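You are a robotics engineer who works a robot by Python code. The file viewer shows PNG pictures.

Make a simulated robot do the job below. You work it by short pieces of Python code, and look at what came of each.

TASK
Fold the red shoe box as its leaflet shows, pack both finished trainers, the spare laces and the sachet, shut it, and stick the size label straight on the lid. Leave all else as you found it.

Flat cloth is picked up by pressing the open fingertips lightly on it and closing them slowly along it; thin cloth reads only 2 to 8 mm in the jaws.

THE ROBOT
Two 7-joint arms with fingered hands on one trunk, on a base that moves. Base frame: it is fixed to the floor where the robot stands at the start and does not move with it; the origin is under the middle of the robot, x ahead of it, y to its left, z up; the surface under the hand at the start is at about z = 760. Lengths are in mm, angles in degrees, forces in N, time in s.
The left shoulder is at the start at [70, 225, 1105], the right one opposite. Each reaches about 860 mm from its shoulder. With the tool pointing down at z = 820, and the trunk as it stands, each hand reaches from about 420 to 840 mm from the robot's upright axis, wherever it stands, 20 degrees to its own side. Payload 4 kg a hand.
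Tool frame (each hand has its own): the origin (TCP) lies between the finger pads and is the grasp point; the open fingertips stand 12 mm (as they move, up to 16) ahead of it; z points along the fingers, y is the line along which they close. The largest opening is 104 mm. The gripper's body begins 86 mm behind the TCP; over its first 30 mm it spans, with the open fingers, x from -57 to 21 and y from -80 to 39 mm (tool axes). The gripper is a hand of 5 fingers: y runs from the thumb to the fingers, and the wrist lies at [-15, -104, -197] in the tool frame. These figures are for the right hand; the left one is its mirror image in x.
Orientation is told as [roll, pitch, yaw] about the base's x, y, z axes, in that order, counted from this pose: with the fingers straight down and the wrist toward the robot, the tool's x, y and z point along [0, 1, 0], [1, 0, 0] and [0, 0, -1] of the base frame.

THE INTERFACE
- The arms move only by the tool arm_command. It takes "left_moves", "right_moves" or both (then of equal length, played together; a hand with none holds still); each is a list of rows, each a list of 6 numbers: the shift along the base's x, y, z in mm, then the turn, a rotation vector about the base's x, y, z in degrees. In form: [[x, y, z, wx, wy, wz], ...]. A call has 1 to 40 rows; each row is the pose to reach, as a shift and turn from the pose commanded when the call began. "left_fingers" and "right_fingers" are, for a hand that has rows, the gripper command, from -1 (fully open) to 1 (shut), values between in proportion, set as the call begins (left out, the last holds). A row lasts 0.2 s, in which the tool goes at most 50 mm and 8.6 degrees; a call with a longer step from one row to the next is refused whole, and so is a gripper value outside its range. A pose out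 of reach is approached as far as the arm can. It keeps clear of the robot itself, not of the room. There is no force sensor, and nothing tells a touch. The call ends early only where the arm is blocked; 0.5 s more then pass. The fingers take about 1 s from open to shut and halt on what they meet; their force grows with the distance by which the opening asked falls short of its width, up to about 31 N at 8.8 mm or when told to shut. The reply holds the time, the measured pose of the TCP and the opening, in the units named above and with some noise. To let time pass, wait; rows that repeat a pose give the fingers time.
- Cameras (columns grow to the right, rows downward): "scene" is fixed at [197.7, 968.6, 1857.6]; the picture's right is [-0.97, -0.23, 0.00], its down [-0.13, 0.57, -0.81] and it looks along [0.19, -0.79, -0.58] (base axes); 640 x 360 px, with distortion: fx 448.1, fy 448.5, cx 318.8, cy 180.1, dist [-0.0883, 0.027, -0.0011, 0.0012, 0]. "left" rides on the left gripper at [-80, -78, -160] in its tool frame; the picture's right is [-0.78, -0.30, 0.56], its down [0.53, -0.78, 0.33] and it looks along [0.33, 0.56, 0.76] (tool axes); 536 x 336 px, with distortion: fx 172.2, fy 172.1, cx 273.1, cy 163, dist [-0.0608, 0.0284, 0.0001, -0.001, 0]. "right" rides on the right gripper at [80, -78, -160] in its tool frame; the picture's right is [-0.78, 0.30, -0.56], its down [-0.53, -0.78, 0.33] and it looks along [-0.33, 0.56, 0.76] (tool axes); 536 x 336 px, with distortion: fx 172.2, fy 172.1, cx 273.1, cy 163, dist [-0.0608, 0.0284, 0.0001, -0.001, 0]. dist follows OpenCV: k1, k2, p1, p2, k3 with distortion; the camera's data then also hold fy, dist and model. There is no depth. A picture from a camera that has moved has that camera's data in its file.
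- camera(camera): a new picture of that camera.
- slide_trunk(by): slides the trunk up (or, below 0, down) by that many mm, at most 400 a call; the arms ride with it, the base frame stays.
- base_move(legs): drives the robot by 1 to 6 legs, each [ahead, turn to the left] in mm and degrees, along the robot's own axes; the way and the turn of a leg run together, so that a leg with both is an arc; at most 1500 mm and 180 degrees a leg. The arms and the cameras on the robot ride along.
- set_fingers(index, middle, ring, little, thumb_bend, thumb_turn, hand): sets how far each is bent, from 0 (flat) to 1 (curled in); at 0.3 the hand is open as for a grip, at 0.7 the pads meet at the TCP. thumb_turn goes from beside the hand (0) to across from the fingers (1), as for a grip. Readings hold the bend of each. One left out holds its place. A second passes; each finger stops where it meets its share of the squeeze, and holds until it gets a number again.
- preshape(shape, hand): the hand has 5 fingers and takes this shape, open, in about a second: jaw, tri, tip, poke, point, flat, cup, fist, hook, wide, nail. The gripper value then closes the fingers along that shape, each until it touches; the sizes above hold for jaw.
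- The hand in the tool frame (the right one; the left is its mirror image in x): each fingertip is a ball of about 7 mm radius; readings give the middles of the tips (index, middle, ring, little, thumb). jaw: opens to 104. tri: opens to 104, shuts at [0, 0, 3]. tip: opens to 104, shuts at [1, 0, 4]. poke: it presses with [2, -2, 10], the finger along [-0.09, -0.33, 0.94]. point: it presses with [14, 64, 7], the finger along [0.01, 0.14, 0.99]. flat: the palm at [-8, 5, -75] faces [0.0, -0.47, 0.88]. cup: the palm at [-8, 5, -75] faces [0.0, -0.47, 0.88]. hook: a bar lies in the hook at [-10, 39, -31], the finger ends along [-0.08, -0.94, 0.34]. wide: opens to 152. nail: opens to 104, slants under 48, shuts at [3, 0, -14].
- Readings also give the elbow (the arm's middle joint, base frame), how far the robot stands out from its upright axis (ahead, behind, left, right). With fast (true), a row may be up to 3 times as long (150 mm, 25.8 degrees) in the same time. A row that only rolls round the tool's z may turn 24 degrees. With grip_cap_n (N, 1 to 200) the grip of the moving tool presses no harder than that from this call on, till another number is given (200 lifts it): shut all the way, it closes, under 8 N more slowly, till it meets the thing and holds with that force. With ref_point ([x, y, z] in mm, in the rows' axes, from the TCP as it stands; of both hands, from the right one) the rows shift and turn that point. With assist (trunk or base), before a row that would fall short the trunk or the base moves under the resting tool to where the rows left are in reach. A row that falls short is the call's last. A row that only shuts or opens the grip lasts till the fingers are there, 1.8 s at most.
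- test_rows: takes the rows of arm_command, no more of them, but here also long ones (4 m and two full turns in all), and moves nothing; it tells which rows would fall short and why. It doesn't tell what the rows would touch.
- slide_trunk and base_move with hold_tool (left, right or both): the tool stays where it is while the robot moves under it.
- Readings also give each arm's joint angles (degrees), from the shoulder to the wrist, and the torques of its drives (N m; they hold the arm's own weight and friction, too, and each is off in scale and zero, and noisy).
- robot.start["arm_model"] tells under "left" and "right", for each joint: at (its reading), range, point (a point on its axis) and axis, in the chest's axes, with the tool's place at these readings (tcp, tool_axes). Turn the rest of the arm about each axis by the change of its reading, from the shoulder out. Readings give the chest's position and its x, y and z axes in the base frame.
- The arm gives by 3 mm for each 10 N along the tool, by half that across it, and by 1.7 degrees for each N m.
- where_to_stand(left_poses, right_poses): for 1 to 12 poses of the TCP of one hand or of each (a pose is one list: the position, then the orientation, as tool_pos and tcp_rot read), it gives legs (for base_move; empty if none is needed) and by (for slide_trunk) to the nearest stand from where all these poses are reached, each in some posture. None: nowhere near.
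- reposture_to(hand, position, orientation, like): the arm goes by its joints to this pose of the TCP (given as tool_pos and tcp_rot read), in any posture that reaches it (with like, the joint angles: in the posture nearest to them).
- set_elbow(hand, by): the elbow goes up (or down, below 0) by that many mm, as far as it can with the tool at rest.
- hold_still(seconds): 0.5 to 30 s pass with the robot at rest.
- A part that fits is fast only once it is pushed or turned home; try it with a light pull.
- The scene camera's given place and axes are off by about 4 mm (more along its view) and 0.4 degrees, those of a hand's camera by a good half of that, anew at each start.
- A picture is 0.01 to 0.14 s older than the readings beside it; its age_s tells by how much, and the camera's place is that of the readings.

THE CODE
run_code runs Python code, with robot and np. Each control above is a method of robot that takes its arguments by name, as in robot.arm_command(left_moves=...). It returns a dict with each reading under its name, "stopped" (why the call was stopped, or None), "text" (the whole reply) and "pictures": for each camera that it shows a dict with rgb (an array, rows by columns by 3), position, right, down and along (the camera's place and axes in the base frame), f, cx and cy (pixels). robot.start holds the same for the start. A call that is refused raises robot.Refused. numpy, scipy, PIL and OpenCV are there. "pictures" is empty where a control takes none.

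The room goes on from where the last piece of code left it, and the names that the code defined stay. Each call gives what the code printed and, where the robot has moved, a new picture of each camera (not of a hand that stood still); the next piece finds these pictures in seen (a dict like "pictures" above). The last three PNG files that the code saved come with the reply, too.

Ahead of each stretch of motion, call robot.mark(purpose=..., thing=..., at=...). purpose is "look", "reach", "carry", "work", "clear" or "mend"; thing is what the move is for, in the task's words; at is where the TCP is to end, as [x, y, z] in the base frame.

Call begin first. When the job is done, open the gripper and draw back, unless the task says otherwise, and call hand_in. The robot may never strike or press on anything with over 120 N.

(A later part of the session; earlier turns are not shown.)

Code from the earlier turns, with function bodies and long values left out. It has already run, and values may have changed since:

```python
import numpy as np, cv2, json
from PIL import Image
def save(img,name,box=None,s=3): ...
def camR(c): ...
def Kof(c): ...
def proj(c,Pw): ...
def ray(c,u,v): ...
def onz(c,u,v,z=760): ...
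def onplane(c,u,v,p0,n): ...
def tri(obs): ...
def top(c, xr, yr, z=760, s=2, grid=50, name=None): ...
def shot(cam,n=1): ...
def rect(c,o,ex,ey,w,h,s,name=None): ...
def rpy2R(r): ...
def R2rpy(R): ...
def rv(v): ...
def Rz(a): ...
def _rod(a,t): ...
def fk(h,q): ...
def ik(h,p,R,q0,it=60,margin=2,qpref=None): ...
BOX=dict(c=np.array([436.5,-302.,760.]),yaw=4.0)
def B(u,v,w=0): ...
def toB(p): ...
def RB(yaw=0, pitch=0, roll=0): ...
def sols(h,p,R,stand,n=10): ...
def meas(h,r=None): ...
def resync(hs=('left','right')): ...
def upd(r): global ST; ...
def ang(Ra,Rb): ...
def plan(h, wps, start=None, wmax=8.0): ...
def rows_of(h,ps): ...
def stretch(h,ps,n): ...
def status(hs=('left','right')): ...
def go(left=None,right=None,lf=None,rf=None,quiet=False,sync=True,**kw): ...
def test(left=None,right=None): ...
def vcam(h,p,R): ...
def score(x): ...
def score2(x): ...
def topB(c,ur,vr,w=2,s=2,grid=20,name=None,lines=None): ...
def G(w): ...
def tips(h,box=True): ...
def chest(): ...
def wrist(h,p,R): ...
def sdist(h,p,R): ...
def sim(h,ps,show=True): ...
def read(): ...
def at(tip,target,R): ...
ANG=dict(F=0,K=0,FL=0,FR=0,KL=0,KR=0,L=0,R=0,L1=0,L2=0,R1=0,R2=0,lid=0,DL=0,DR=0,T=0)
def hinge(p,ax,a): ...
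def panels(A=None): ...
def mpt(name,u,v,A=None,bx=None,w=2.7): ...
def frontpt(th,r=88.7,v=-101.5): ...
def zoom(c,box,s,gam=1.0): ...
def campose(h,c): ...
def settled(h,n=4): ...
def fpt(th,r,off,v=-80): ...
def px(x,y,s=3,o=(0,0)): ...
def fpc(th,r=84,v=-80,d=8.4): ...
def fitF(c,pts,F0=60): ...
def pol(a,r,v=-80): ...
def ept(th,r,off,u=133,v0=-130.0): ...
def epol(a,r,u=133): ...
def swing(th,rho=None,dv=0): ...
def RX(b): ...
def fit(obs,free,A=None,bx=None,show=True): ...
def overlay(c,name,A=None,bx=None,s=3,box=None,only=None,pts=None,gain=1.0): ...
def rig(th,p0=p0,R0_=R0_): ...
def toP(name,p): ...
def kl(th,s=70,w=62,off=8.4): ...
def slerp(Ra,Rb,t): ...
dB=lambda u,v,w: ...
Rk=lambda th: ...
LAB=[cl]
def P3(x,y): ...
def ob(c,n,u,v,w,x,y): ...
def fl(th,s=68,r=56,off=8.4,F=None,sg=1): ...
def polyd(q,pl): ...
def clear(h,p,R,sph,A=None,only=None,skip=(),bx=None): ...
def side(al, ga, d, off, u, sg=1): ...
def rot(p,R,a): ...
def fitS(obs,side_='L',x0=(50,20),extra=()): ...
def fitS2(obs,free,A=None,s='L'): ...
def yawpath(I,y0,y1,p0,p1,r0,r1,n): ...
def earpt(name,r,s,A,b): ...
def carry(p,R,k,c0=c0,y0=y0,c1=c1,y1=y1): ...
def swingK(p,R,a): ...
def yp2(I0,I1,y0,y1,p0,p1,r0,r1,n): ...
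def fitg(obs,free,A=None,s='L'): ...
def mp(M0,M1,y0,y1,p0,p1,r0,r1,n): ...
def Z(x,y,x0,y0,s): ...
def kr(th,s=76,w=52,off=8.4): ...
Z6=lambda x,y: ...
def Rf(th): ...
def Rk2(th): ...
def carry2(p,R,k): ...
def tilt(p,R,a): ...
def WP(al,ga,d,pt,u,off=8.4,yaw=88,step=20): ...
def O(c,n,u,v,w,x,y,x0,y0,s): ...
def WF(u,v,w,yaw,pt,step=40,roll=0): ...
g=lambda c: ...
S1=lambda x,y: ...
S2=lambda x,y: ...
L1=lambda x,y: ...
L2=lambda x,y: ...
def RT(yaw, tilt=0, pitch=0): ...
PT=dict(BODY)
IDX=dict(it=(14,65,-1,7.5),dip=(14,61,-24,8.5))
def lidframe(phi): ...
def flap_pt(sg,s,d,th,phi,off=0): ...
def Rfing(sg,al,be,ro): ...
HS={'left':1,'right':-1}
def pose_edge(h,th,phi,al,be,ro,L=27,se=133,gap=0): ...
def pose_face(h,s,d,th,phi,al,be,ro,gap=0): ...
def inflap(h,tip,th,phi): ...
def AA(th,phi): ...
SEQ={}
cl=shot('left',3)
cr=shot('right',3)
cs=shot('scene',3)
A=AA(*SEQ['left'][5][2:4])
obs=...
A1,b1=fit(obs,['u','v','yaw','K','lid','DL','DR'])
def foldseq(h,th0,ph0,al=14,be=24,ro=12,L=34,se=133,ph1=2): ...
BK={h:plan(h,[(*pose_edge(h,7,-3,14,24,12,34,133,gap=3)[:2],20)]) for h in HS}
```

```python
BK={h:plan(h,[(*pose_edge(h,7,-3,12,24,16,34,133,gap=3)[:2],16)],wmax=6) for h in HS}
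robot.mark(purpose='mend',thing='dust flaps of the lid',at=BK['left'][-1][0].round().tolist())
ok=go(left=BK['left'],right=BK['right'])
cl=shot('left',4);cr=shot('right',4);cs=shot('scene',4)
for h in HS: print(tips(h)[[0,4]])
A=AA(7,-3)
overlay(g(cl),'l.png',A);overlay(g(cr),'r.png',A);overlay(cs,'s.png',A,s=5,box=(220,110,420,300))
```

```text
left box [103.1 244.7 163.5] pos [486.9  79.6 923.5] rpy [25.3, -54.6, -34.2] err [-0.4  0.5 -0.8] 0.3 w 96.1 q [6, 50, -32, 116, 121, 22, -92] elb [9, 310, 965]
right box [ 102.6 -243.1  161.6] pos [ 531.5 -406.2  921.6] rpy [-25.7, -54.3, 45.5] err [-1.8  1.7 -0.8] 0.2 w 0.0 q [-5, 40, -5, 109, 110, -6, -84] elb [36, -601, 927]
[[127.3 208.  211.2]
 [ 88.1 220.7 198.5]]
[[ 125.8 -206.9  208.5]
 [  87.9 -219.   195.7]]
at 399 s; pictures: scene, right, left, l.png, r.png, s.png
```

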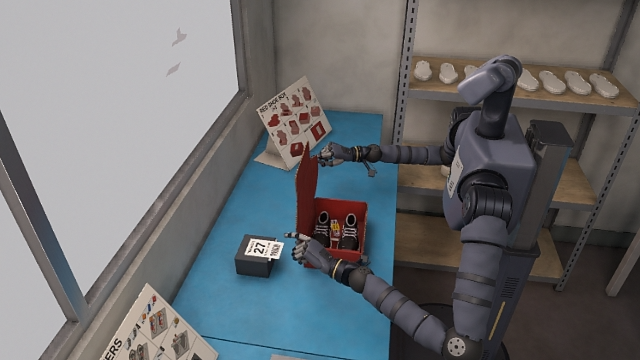

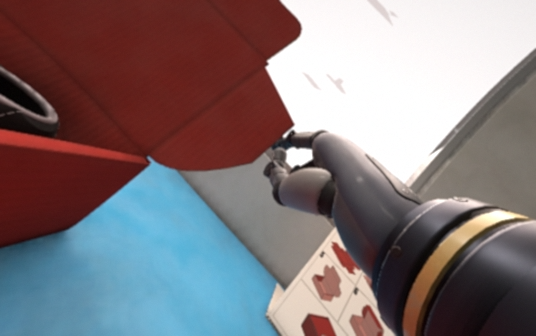

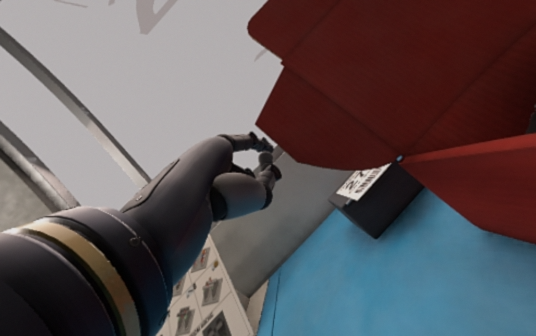

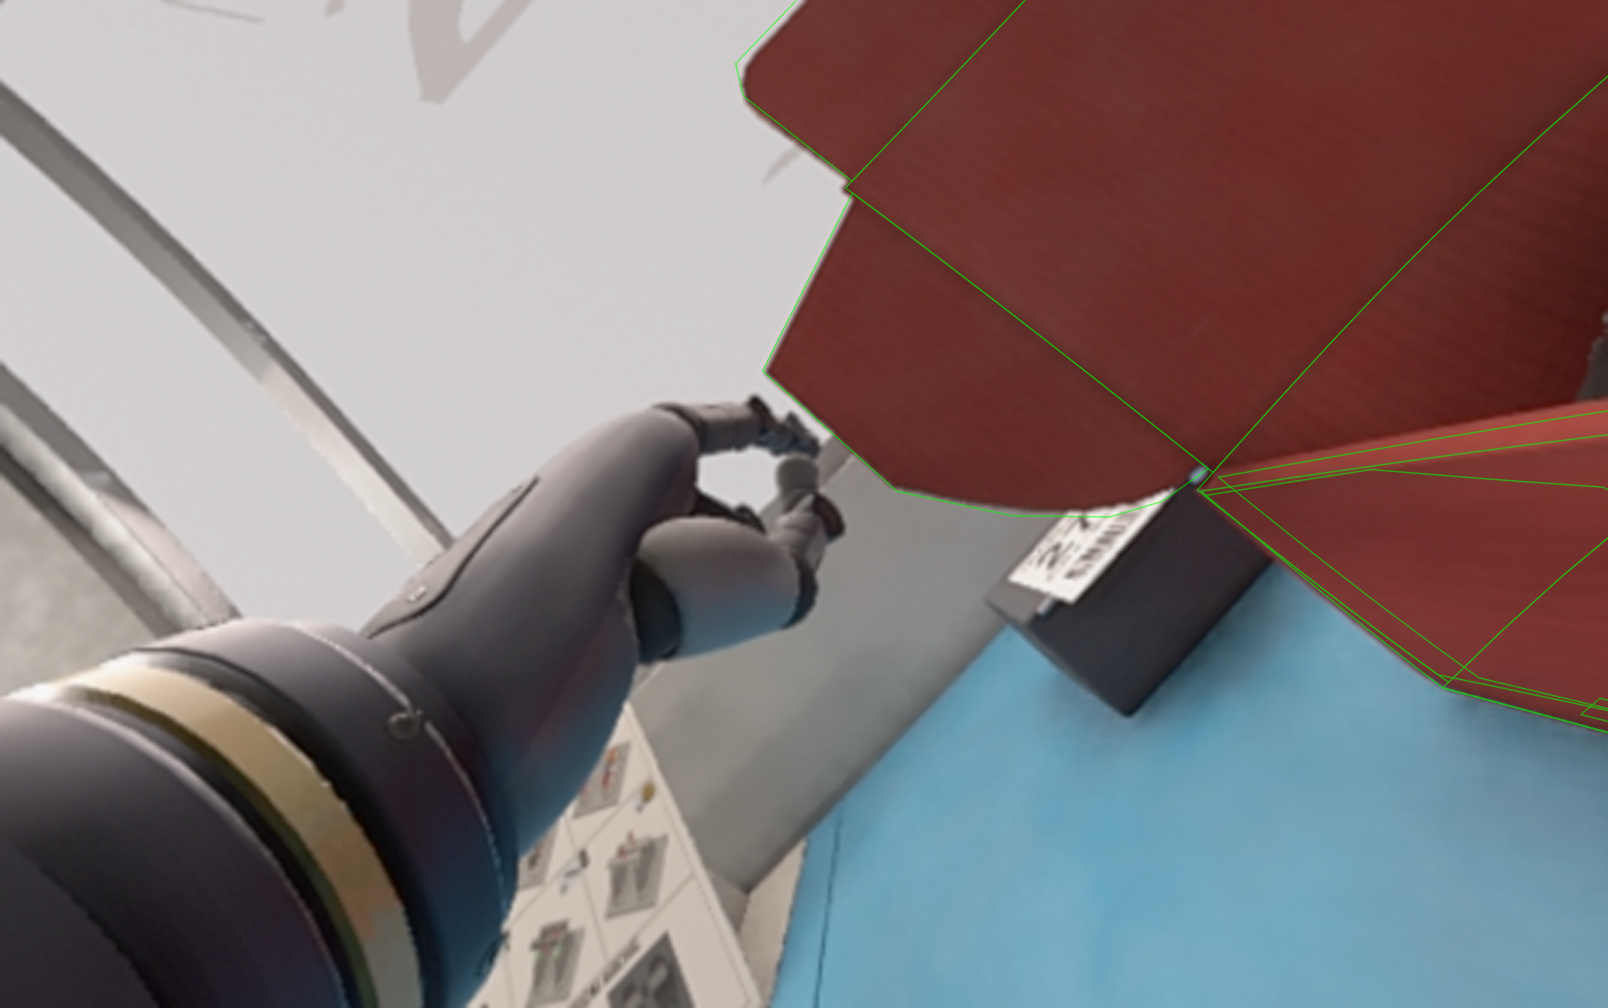

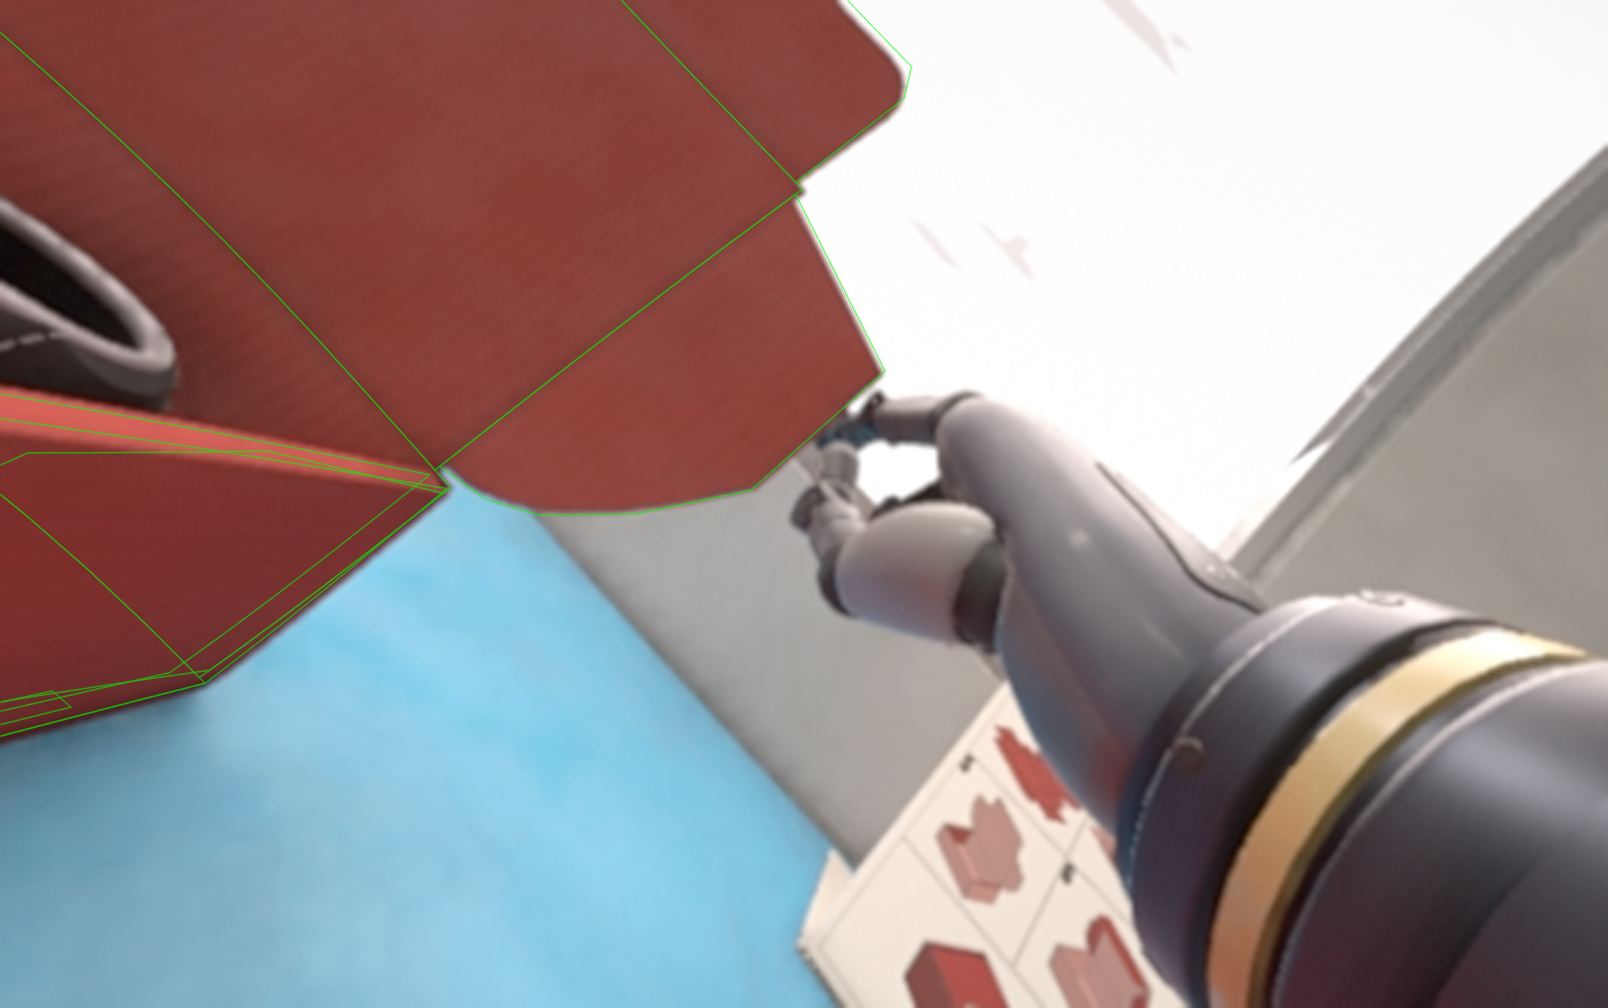

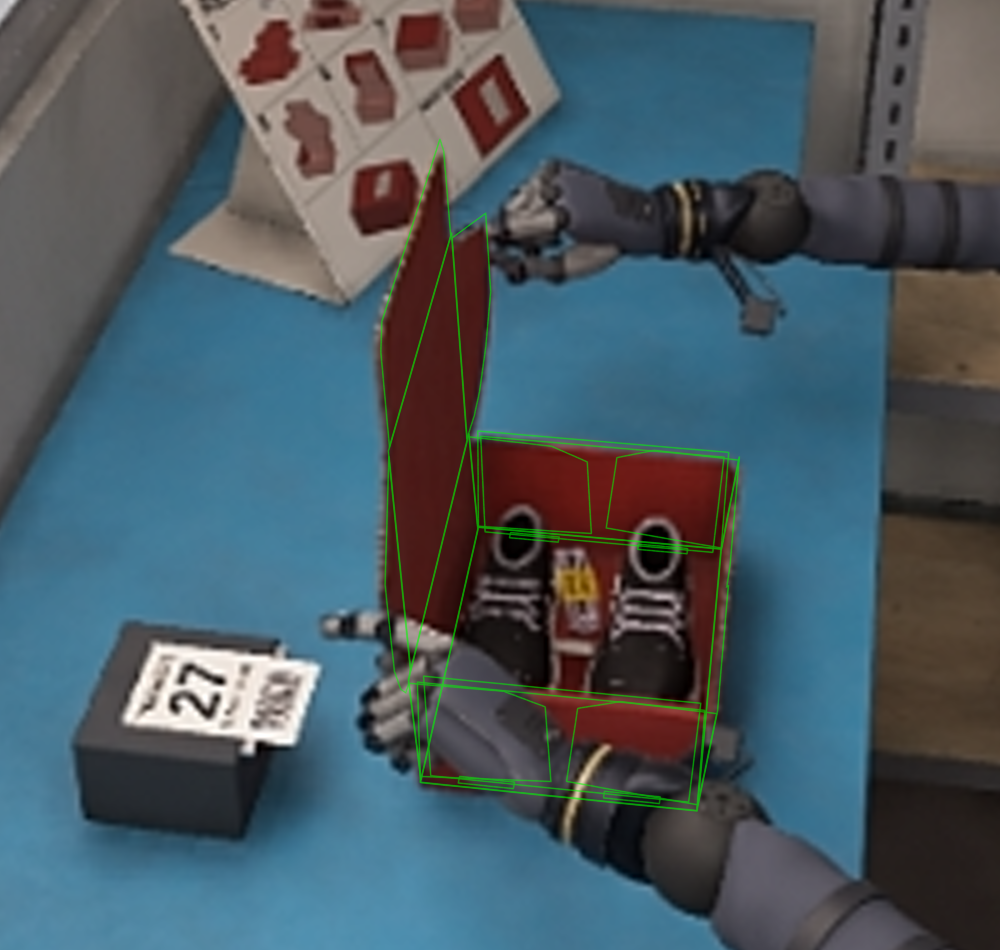

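```python
ANG.update(AA(7,-3))
for h in HS:
    SEQ[h],c_=foldseq(h,7,-3,al=12,ro=16)
    p,R,t=pose_edge(h,7,-3,12,24,16,34,133,gap=-0.5);SEQ[h][0]=(p,R,7,-3,t)
robot.mark(purpose='work',thing='dust flaps of the lid',at=SEQ['left'][9][0].round().tolist())
ok=go(left=[s[:2] for s in SEQ['left'][:4]],right=[s[:2] for s in SEQ['right'][:4]])
cl=shot('left',3);cr=shot('right',3);cs=shot('scene',3)
for h in HS: print(tips(h)[[0,4]])
A=AA(*SEQ['left'][3][2:4]);print(A)
overlay(g(cl),'l.png',A);overlay(g(cr),'r.png',A);overlay(cs,'s.png',A,s=5,box=(220,110,420,300))
```

```text
left box [ 50.2 221.  164.7] pos [436.4  51.1 924.7] rpy [24.8, -54.7, -33.9] err [ 0.3 -0.3  1.4] 0.6 w 96.1 q [-2, 51, -33, 125, 120, 29, -95] elb [-12, 312, 964]
right box [  48.2 -222.4  162.9] pos [ 475.4 -390.6  922.9] rpy [-25.4, -54.4, 45.2] err [-2.6 -0.5  1.4] 0.2 w 0.0 q [-17, 41, -2, 119, 108, -1, -84] elb [-10, -608, 938]
[[ 73.2 186.4 212.9]
 [ 35.2 197.2 199.9]]
[[  72.4 -186.4  210.3]
 [  33.5 -198.3  197.1]]
{'lid': np.float64(4.706069582935072), 'DL': np.float64(41.5), 'DR': np.float64(41.5)}
at 401 s; pictures: scene, right, left, l.png, r.png, s.png
```

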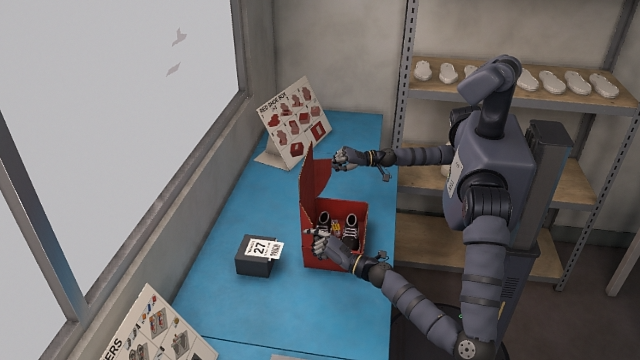

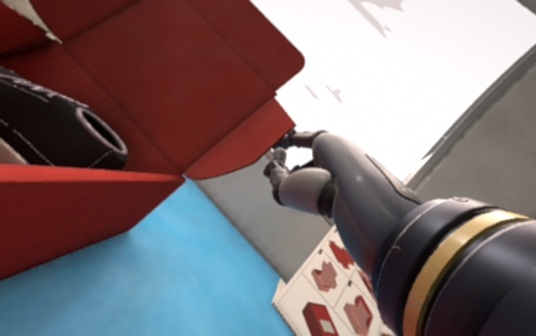

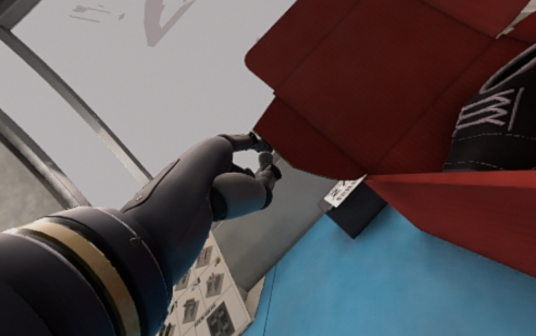

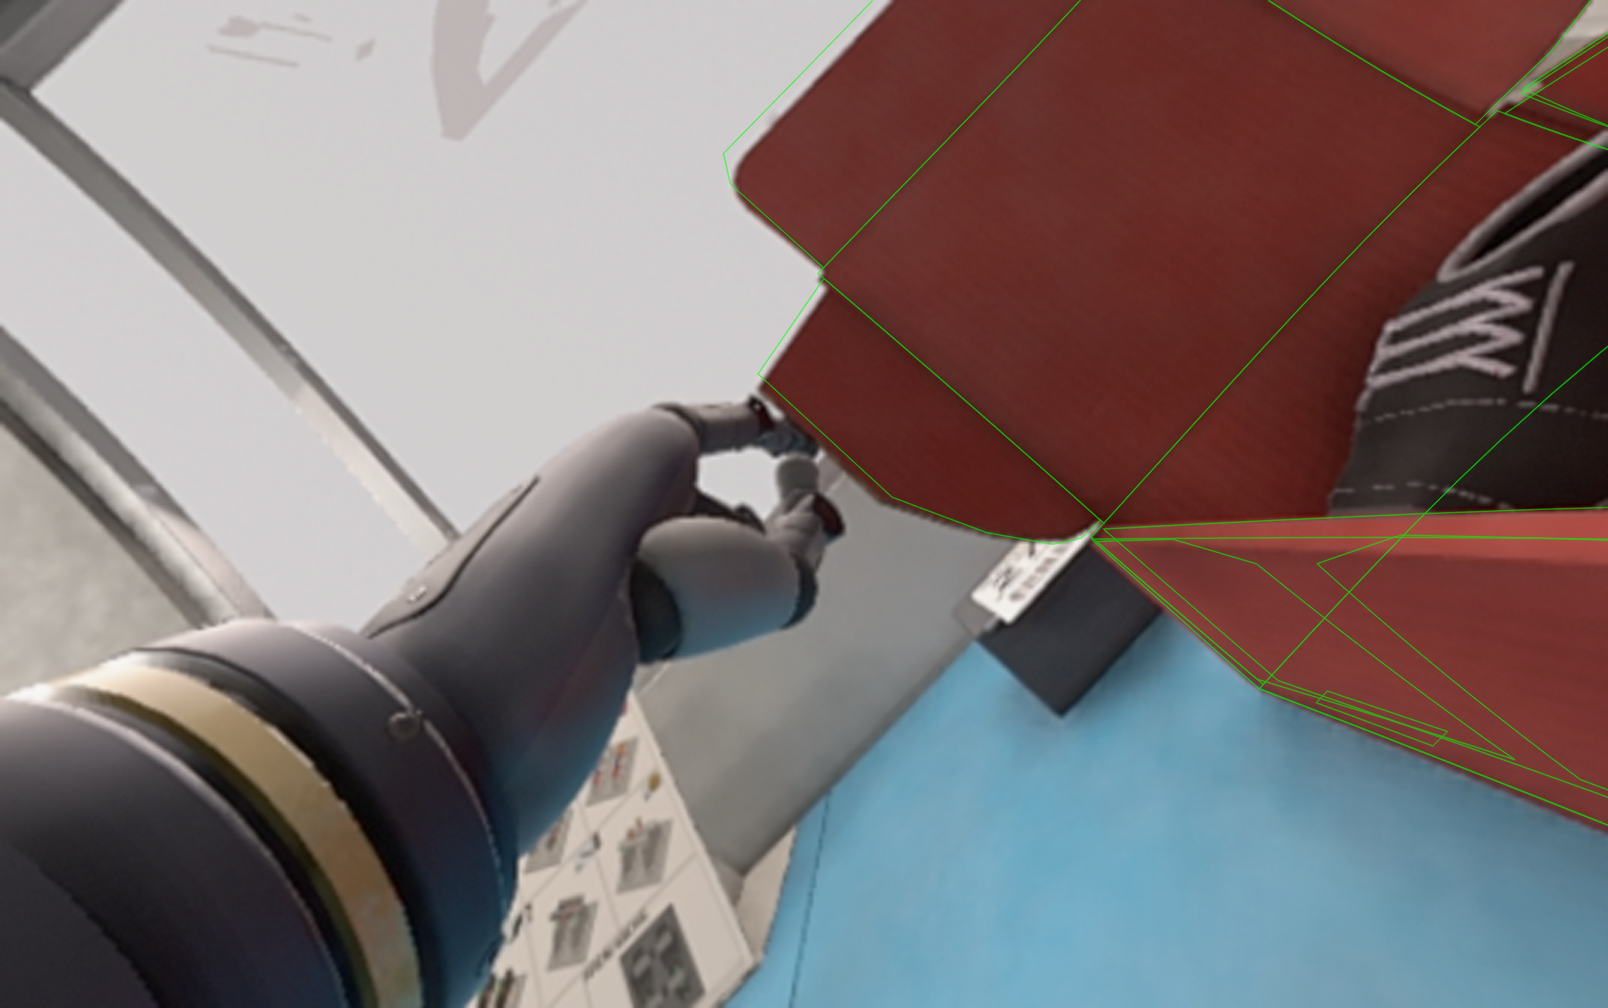

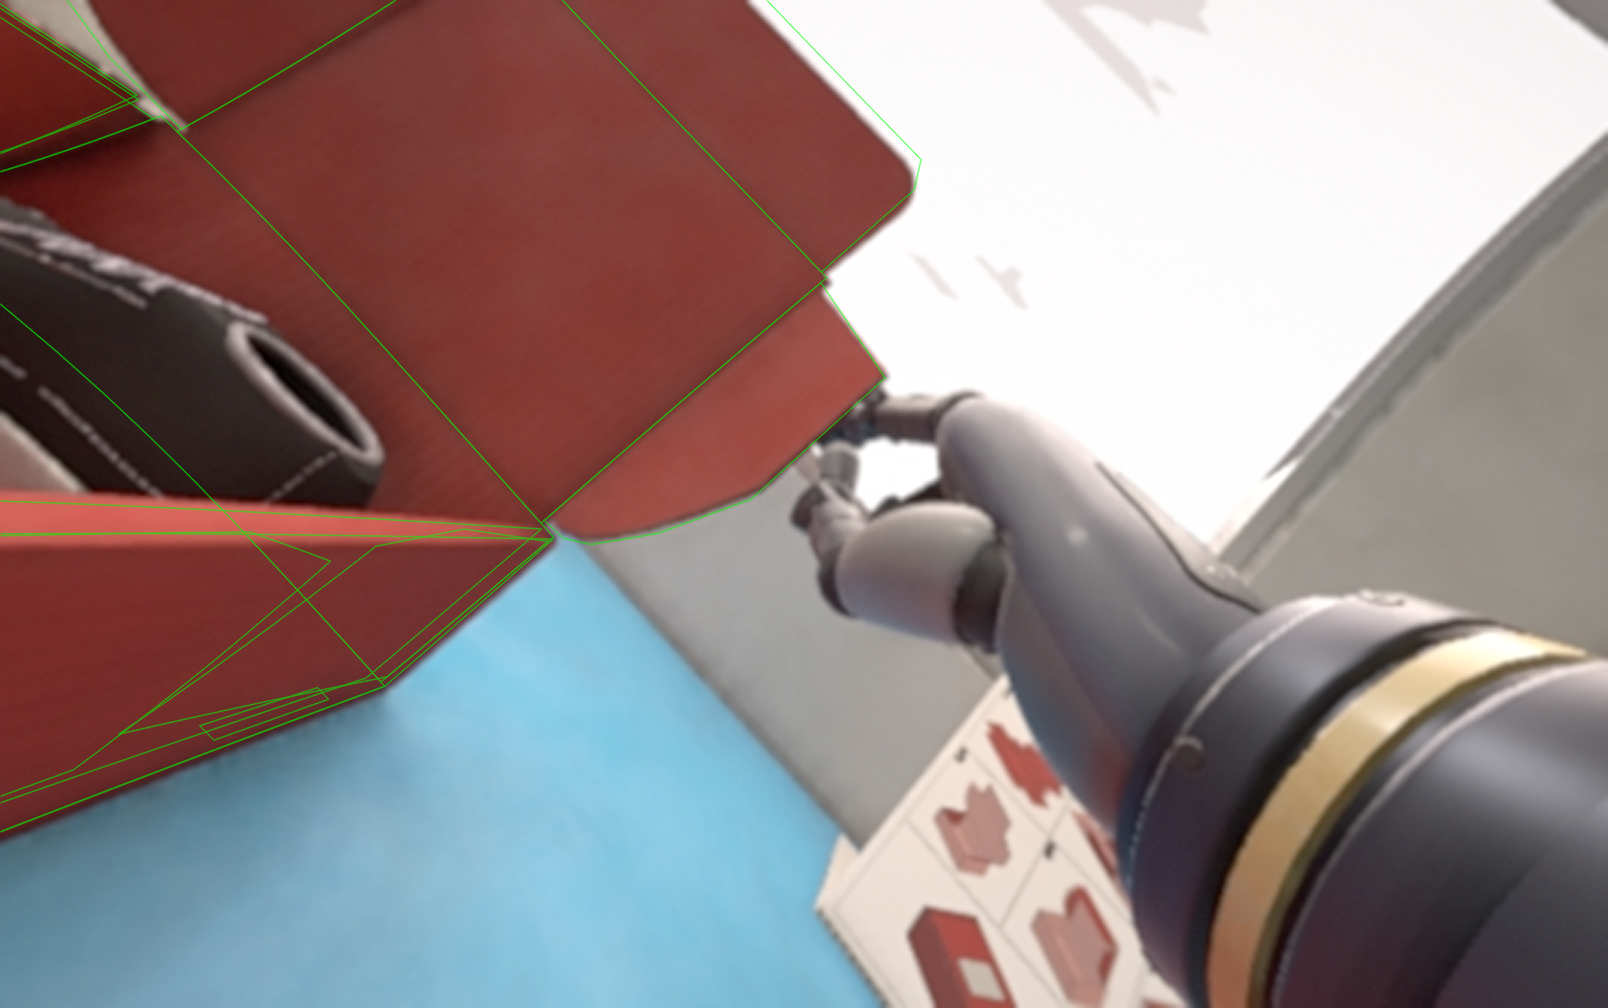

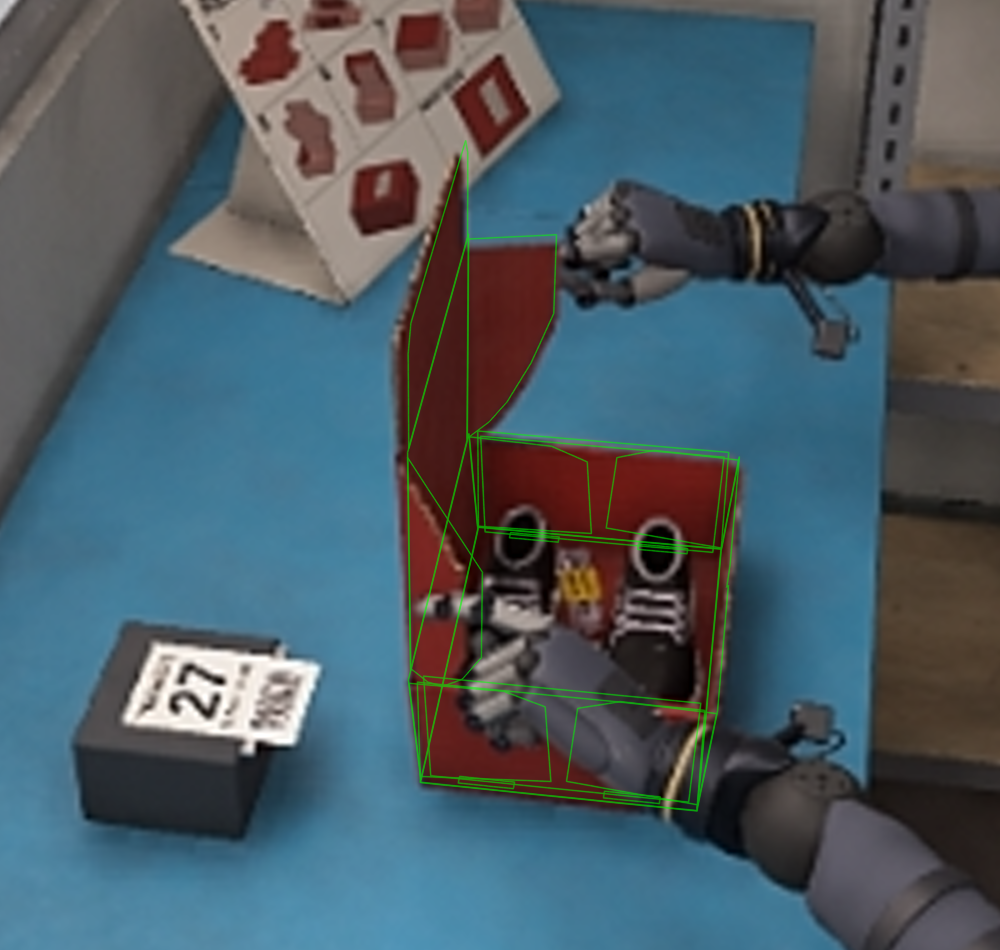

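```python
ok=go(left=[s[:2] for s in SEQ['left'][4:10]],right=[s[:2] for s in SEQ['right'][4:10]])
cl=shot('left',3);cr=shot('right',3);cs=shot('scene',3)
for h in HS: print(tips(h)[[0,4]])
A=AA(*SEQ['left'][9][2:4]);print(A)
overlay(g(cl),'l.png',A);overlay(g(cr),'r.png',A);overlay(cs,'s.png',A,s=5,box=(220,110,420,300))
```

```text
left box [ 27.3 167.3 159.1] pos [418.6  -4.5 919.1] rpy [25.5, -51.1, -55.2] err [ 0.8  0.9 -2.6] 0.4 w 0.0 q [2, 53, -33, 123, 116, 6, -89] elb [-5, 320, 974]
right box [  25.7 -167.8  158.8] pos [ 447.9 -338.3  918.8] rpy [-26.0, -51.3, 66.5] err [-1.8 -1.  -1.1] 0.4 w 96.1 q [-12, 39, 0, 116, 115, -26, -90] elb [6, -600, 926]
[[ 38.  122.6 203.7]
 [  5.8 148.3 193.8]]
[[  35.5 -124.2  202.7]
 [   4.1 -148.8  192.5]]
{'lid': np.float64(7.956069582935072), 'DL': 100, 'DR': 100}
at 403 s; pictures: scene, right, left, l.png, r.png, s.png
```

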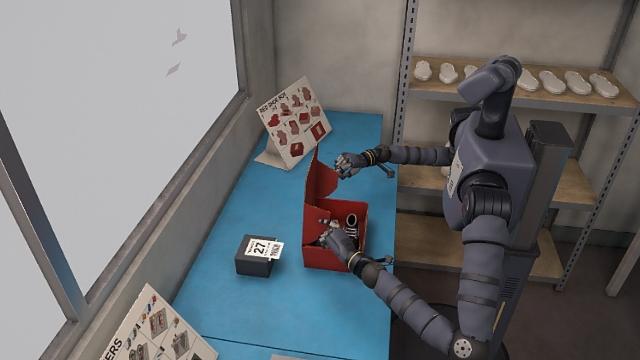

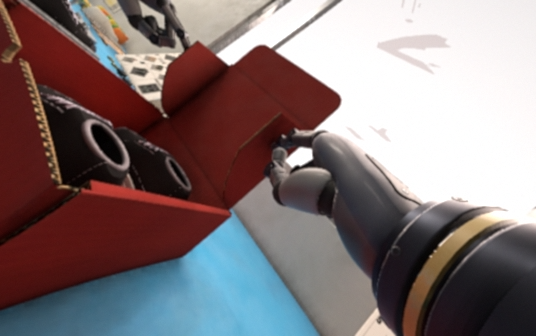

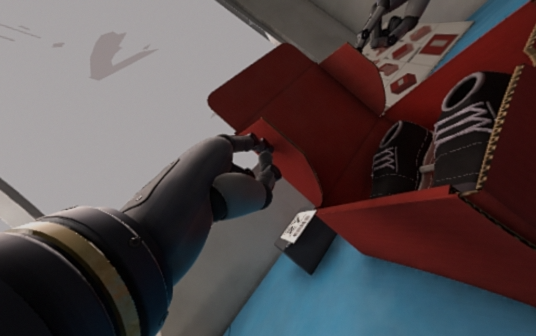

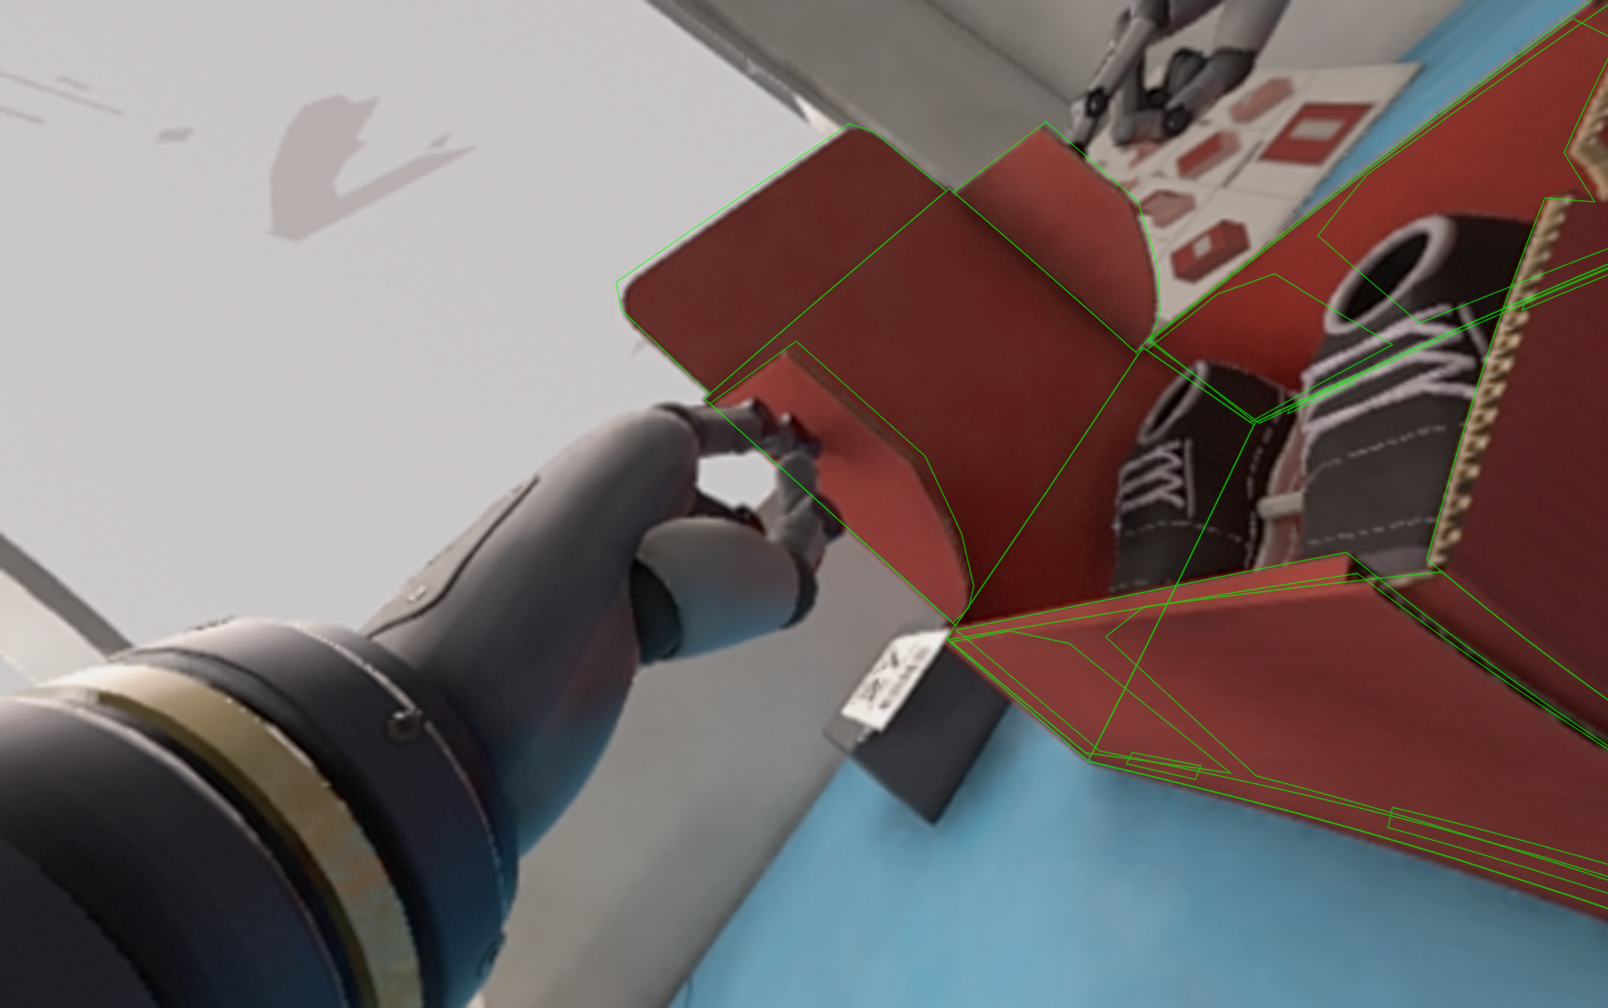

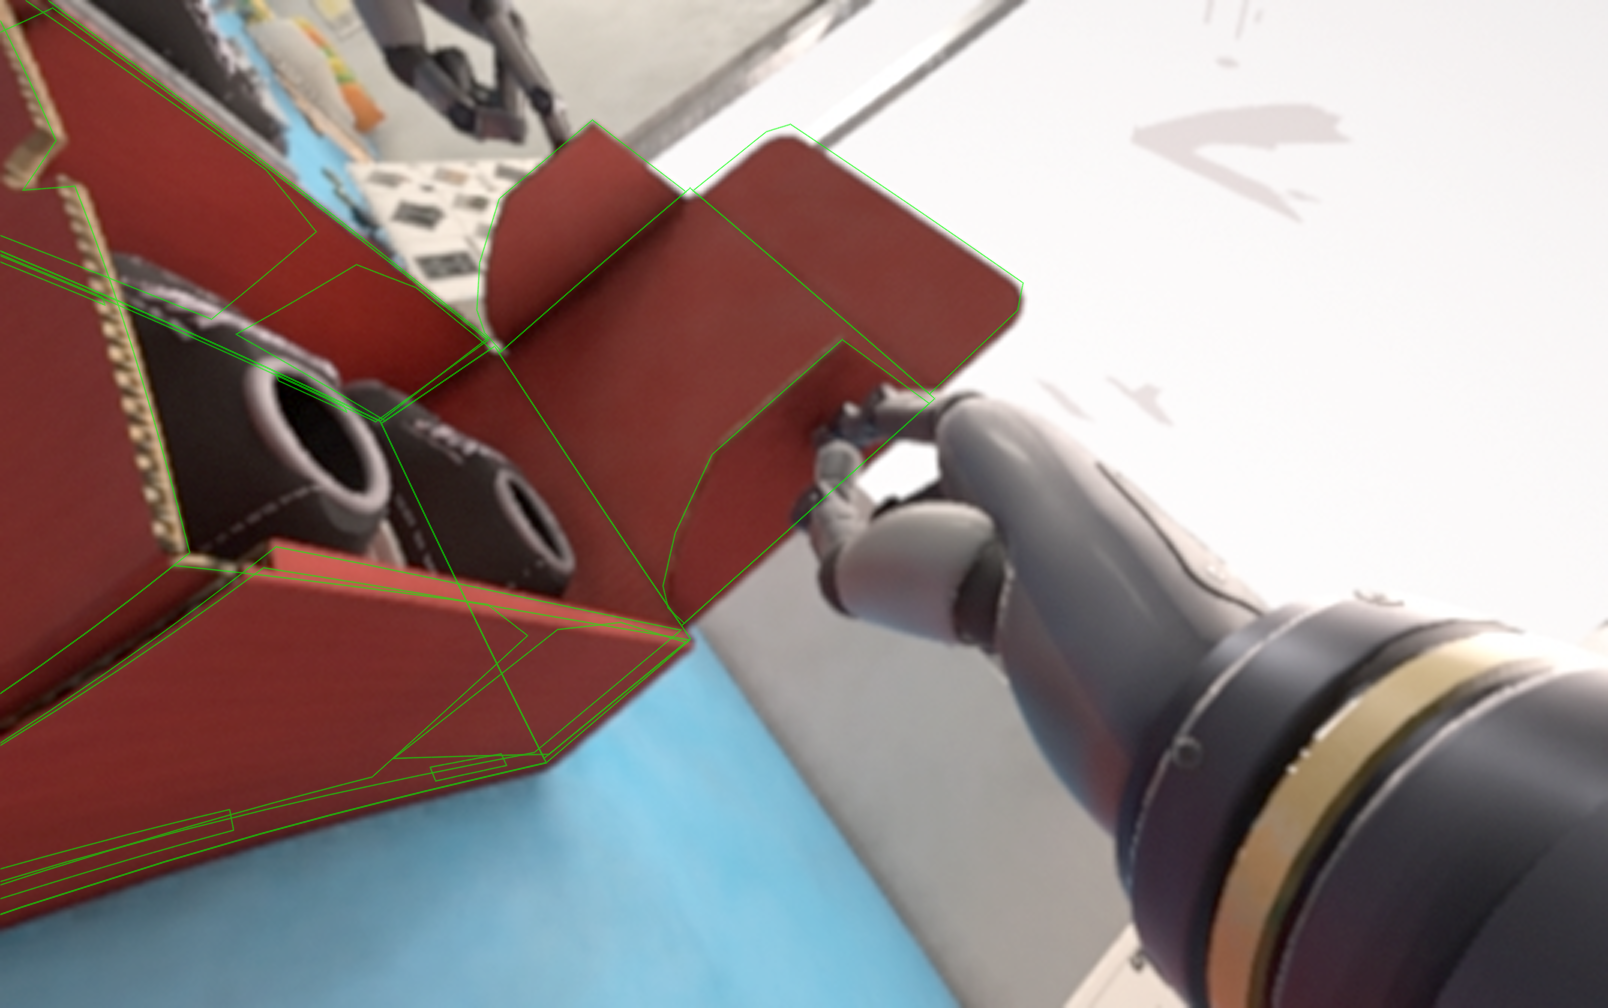

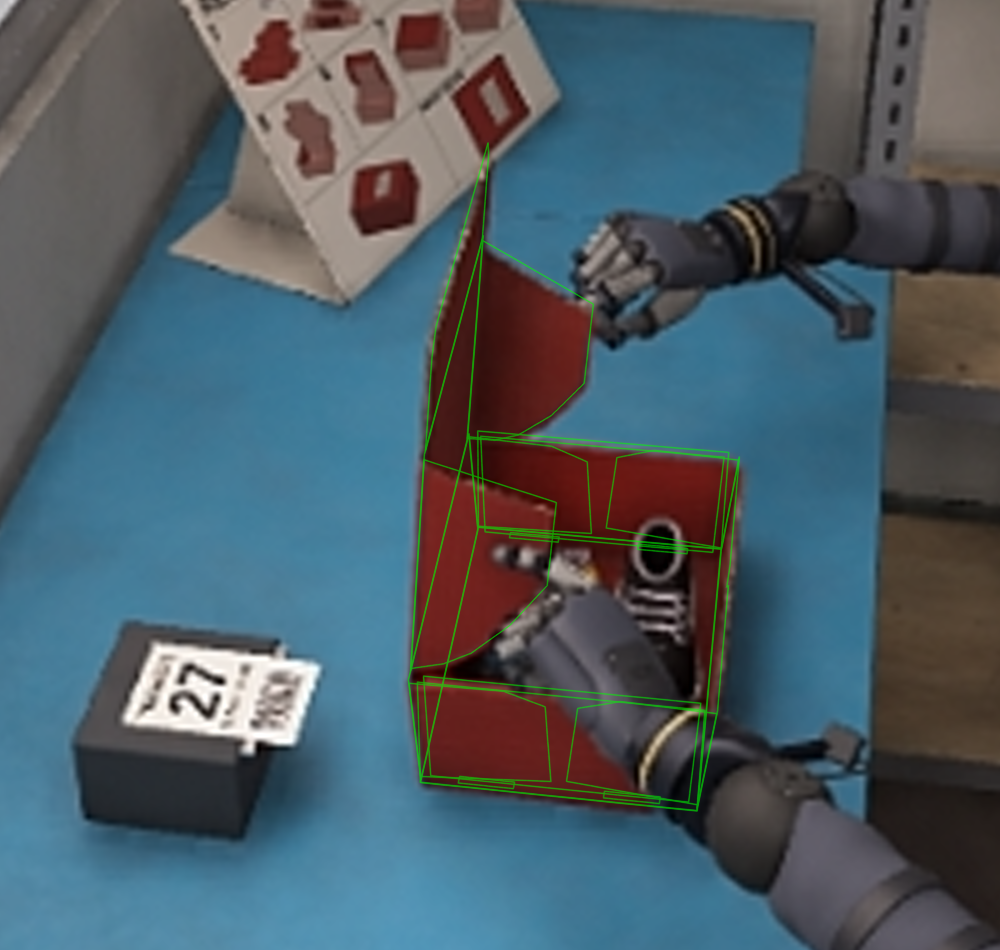

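```python
robot.mark(purpose='work',thing='lid',at=SEQ['left'][13][0].round().tolist())
ok=go(left=[(s[0]+dB(0,-1,1),s[1]) for s in SEQ['left'][10:14]],right=[(s[0]+dB(0,0.5,0),s[1]) for s in SEQ['right'][10:14]])
cl=shot('left',3);cr=shot('right',3);cs=shot('scene',3)
for h in HS: print(tips(h)[[0,4]])
A=AA(*SEQ['left'][13][2:4]);print(A)
overlay(g(cl),'l.png',A);overlay(g(cr),'r.png',A);overlay(cs,'s.png',A,s=5,box=(220,110,420,300))
```

```text
left box [ -8.9 176.  121.3] pos [3.817e+02 8.000e-01 8.813e+02] rpy [22.8, -40.0, -78.4] err [-1.9  1.4 -1.1] 0.5 w 96.2 q [3, 52, -24, 113, 120, -33, -92] elb [1, 319, 975]
right box [  -6.7 -175.1  119.3] pos [ 416.4 -348.6  879.3] rpy [-22.9, -40.1, 89.4] err [-0.5  0.2 -0.2] 0.5 w 96.1 q [-3, 47, -5, 104, 122, -55, -97] elb [52, -629, 951]
[[-15.6 123.2 157.9]
 [-34.8 161.4 155.2]]
[[ -14.  -123.2  155.8]
 [ -32.5 -160.7  152.3]]
{'lid': np.float64(39.95606958293507), 'DL': 99, 'DR': 99}
at 404 s; pictures: scene, right, left, l.png, r.png, s.png
```

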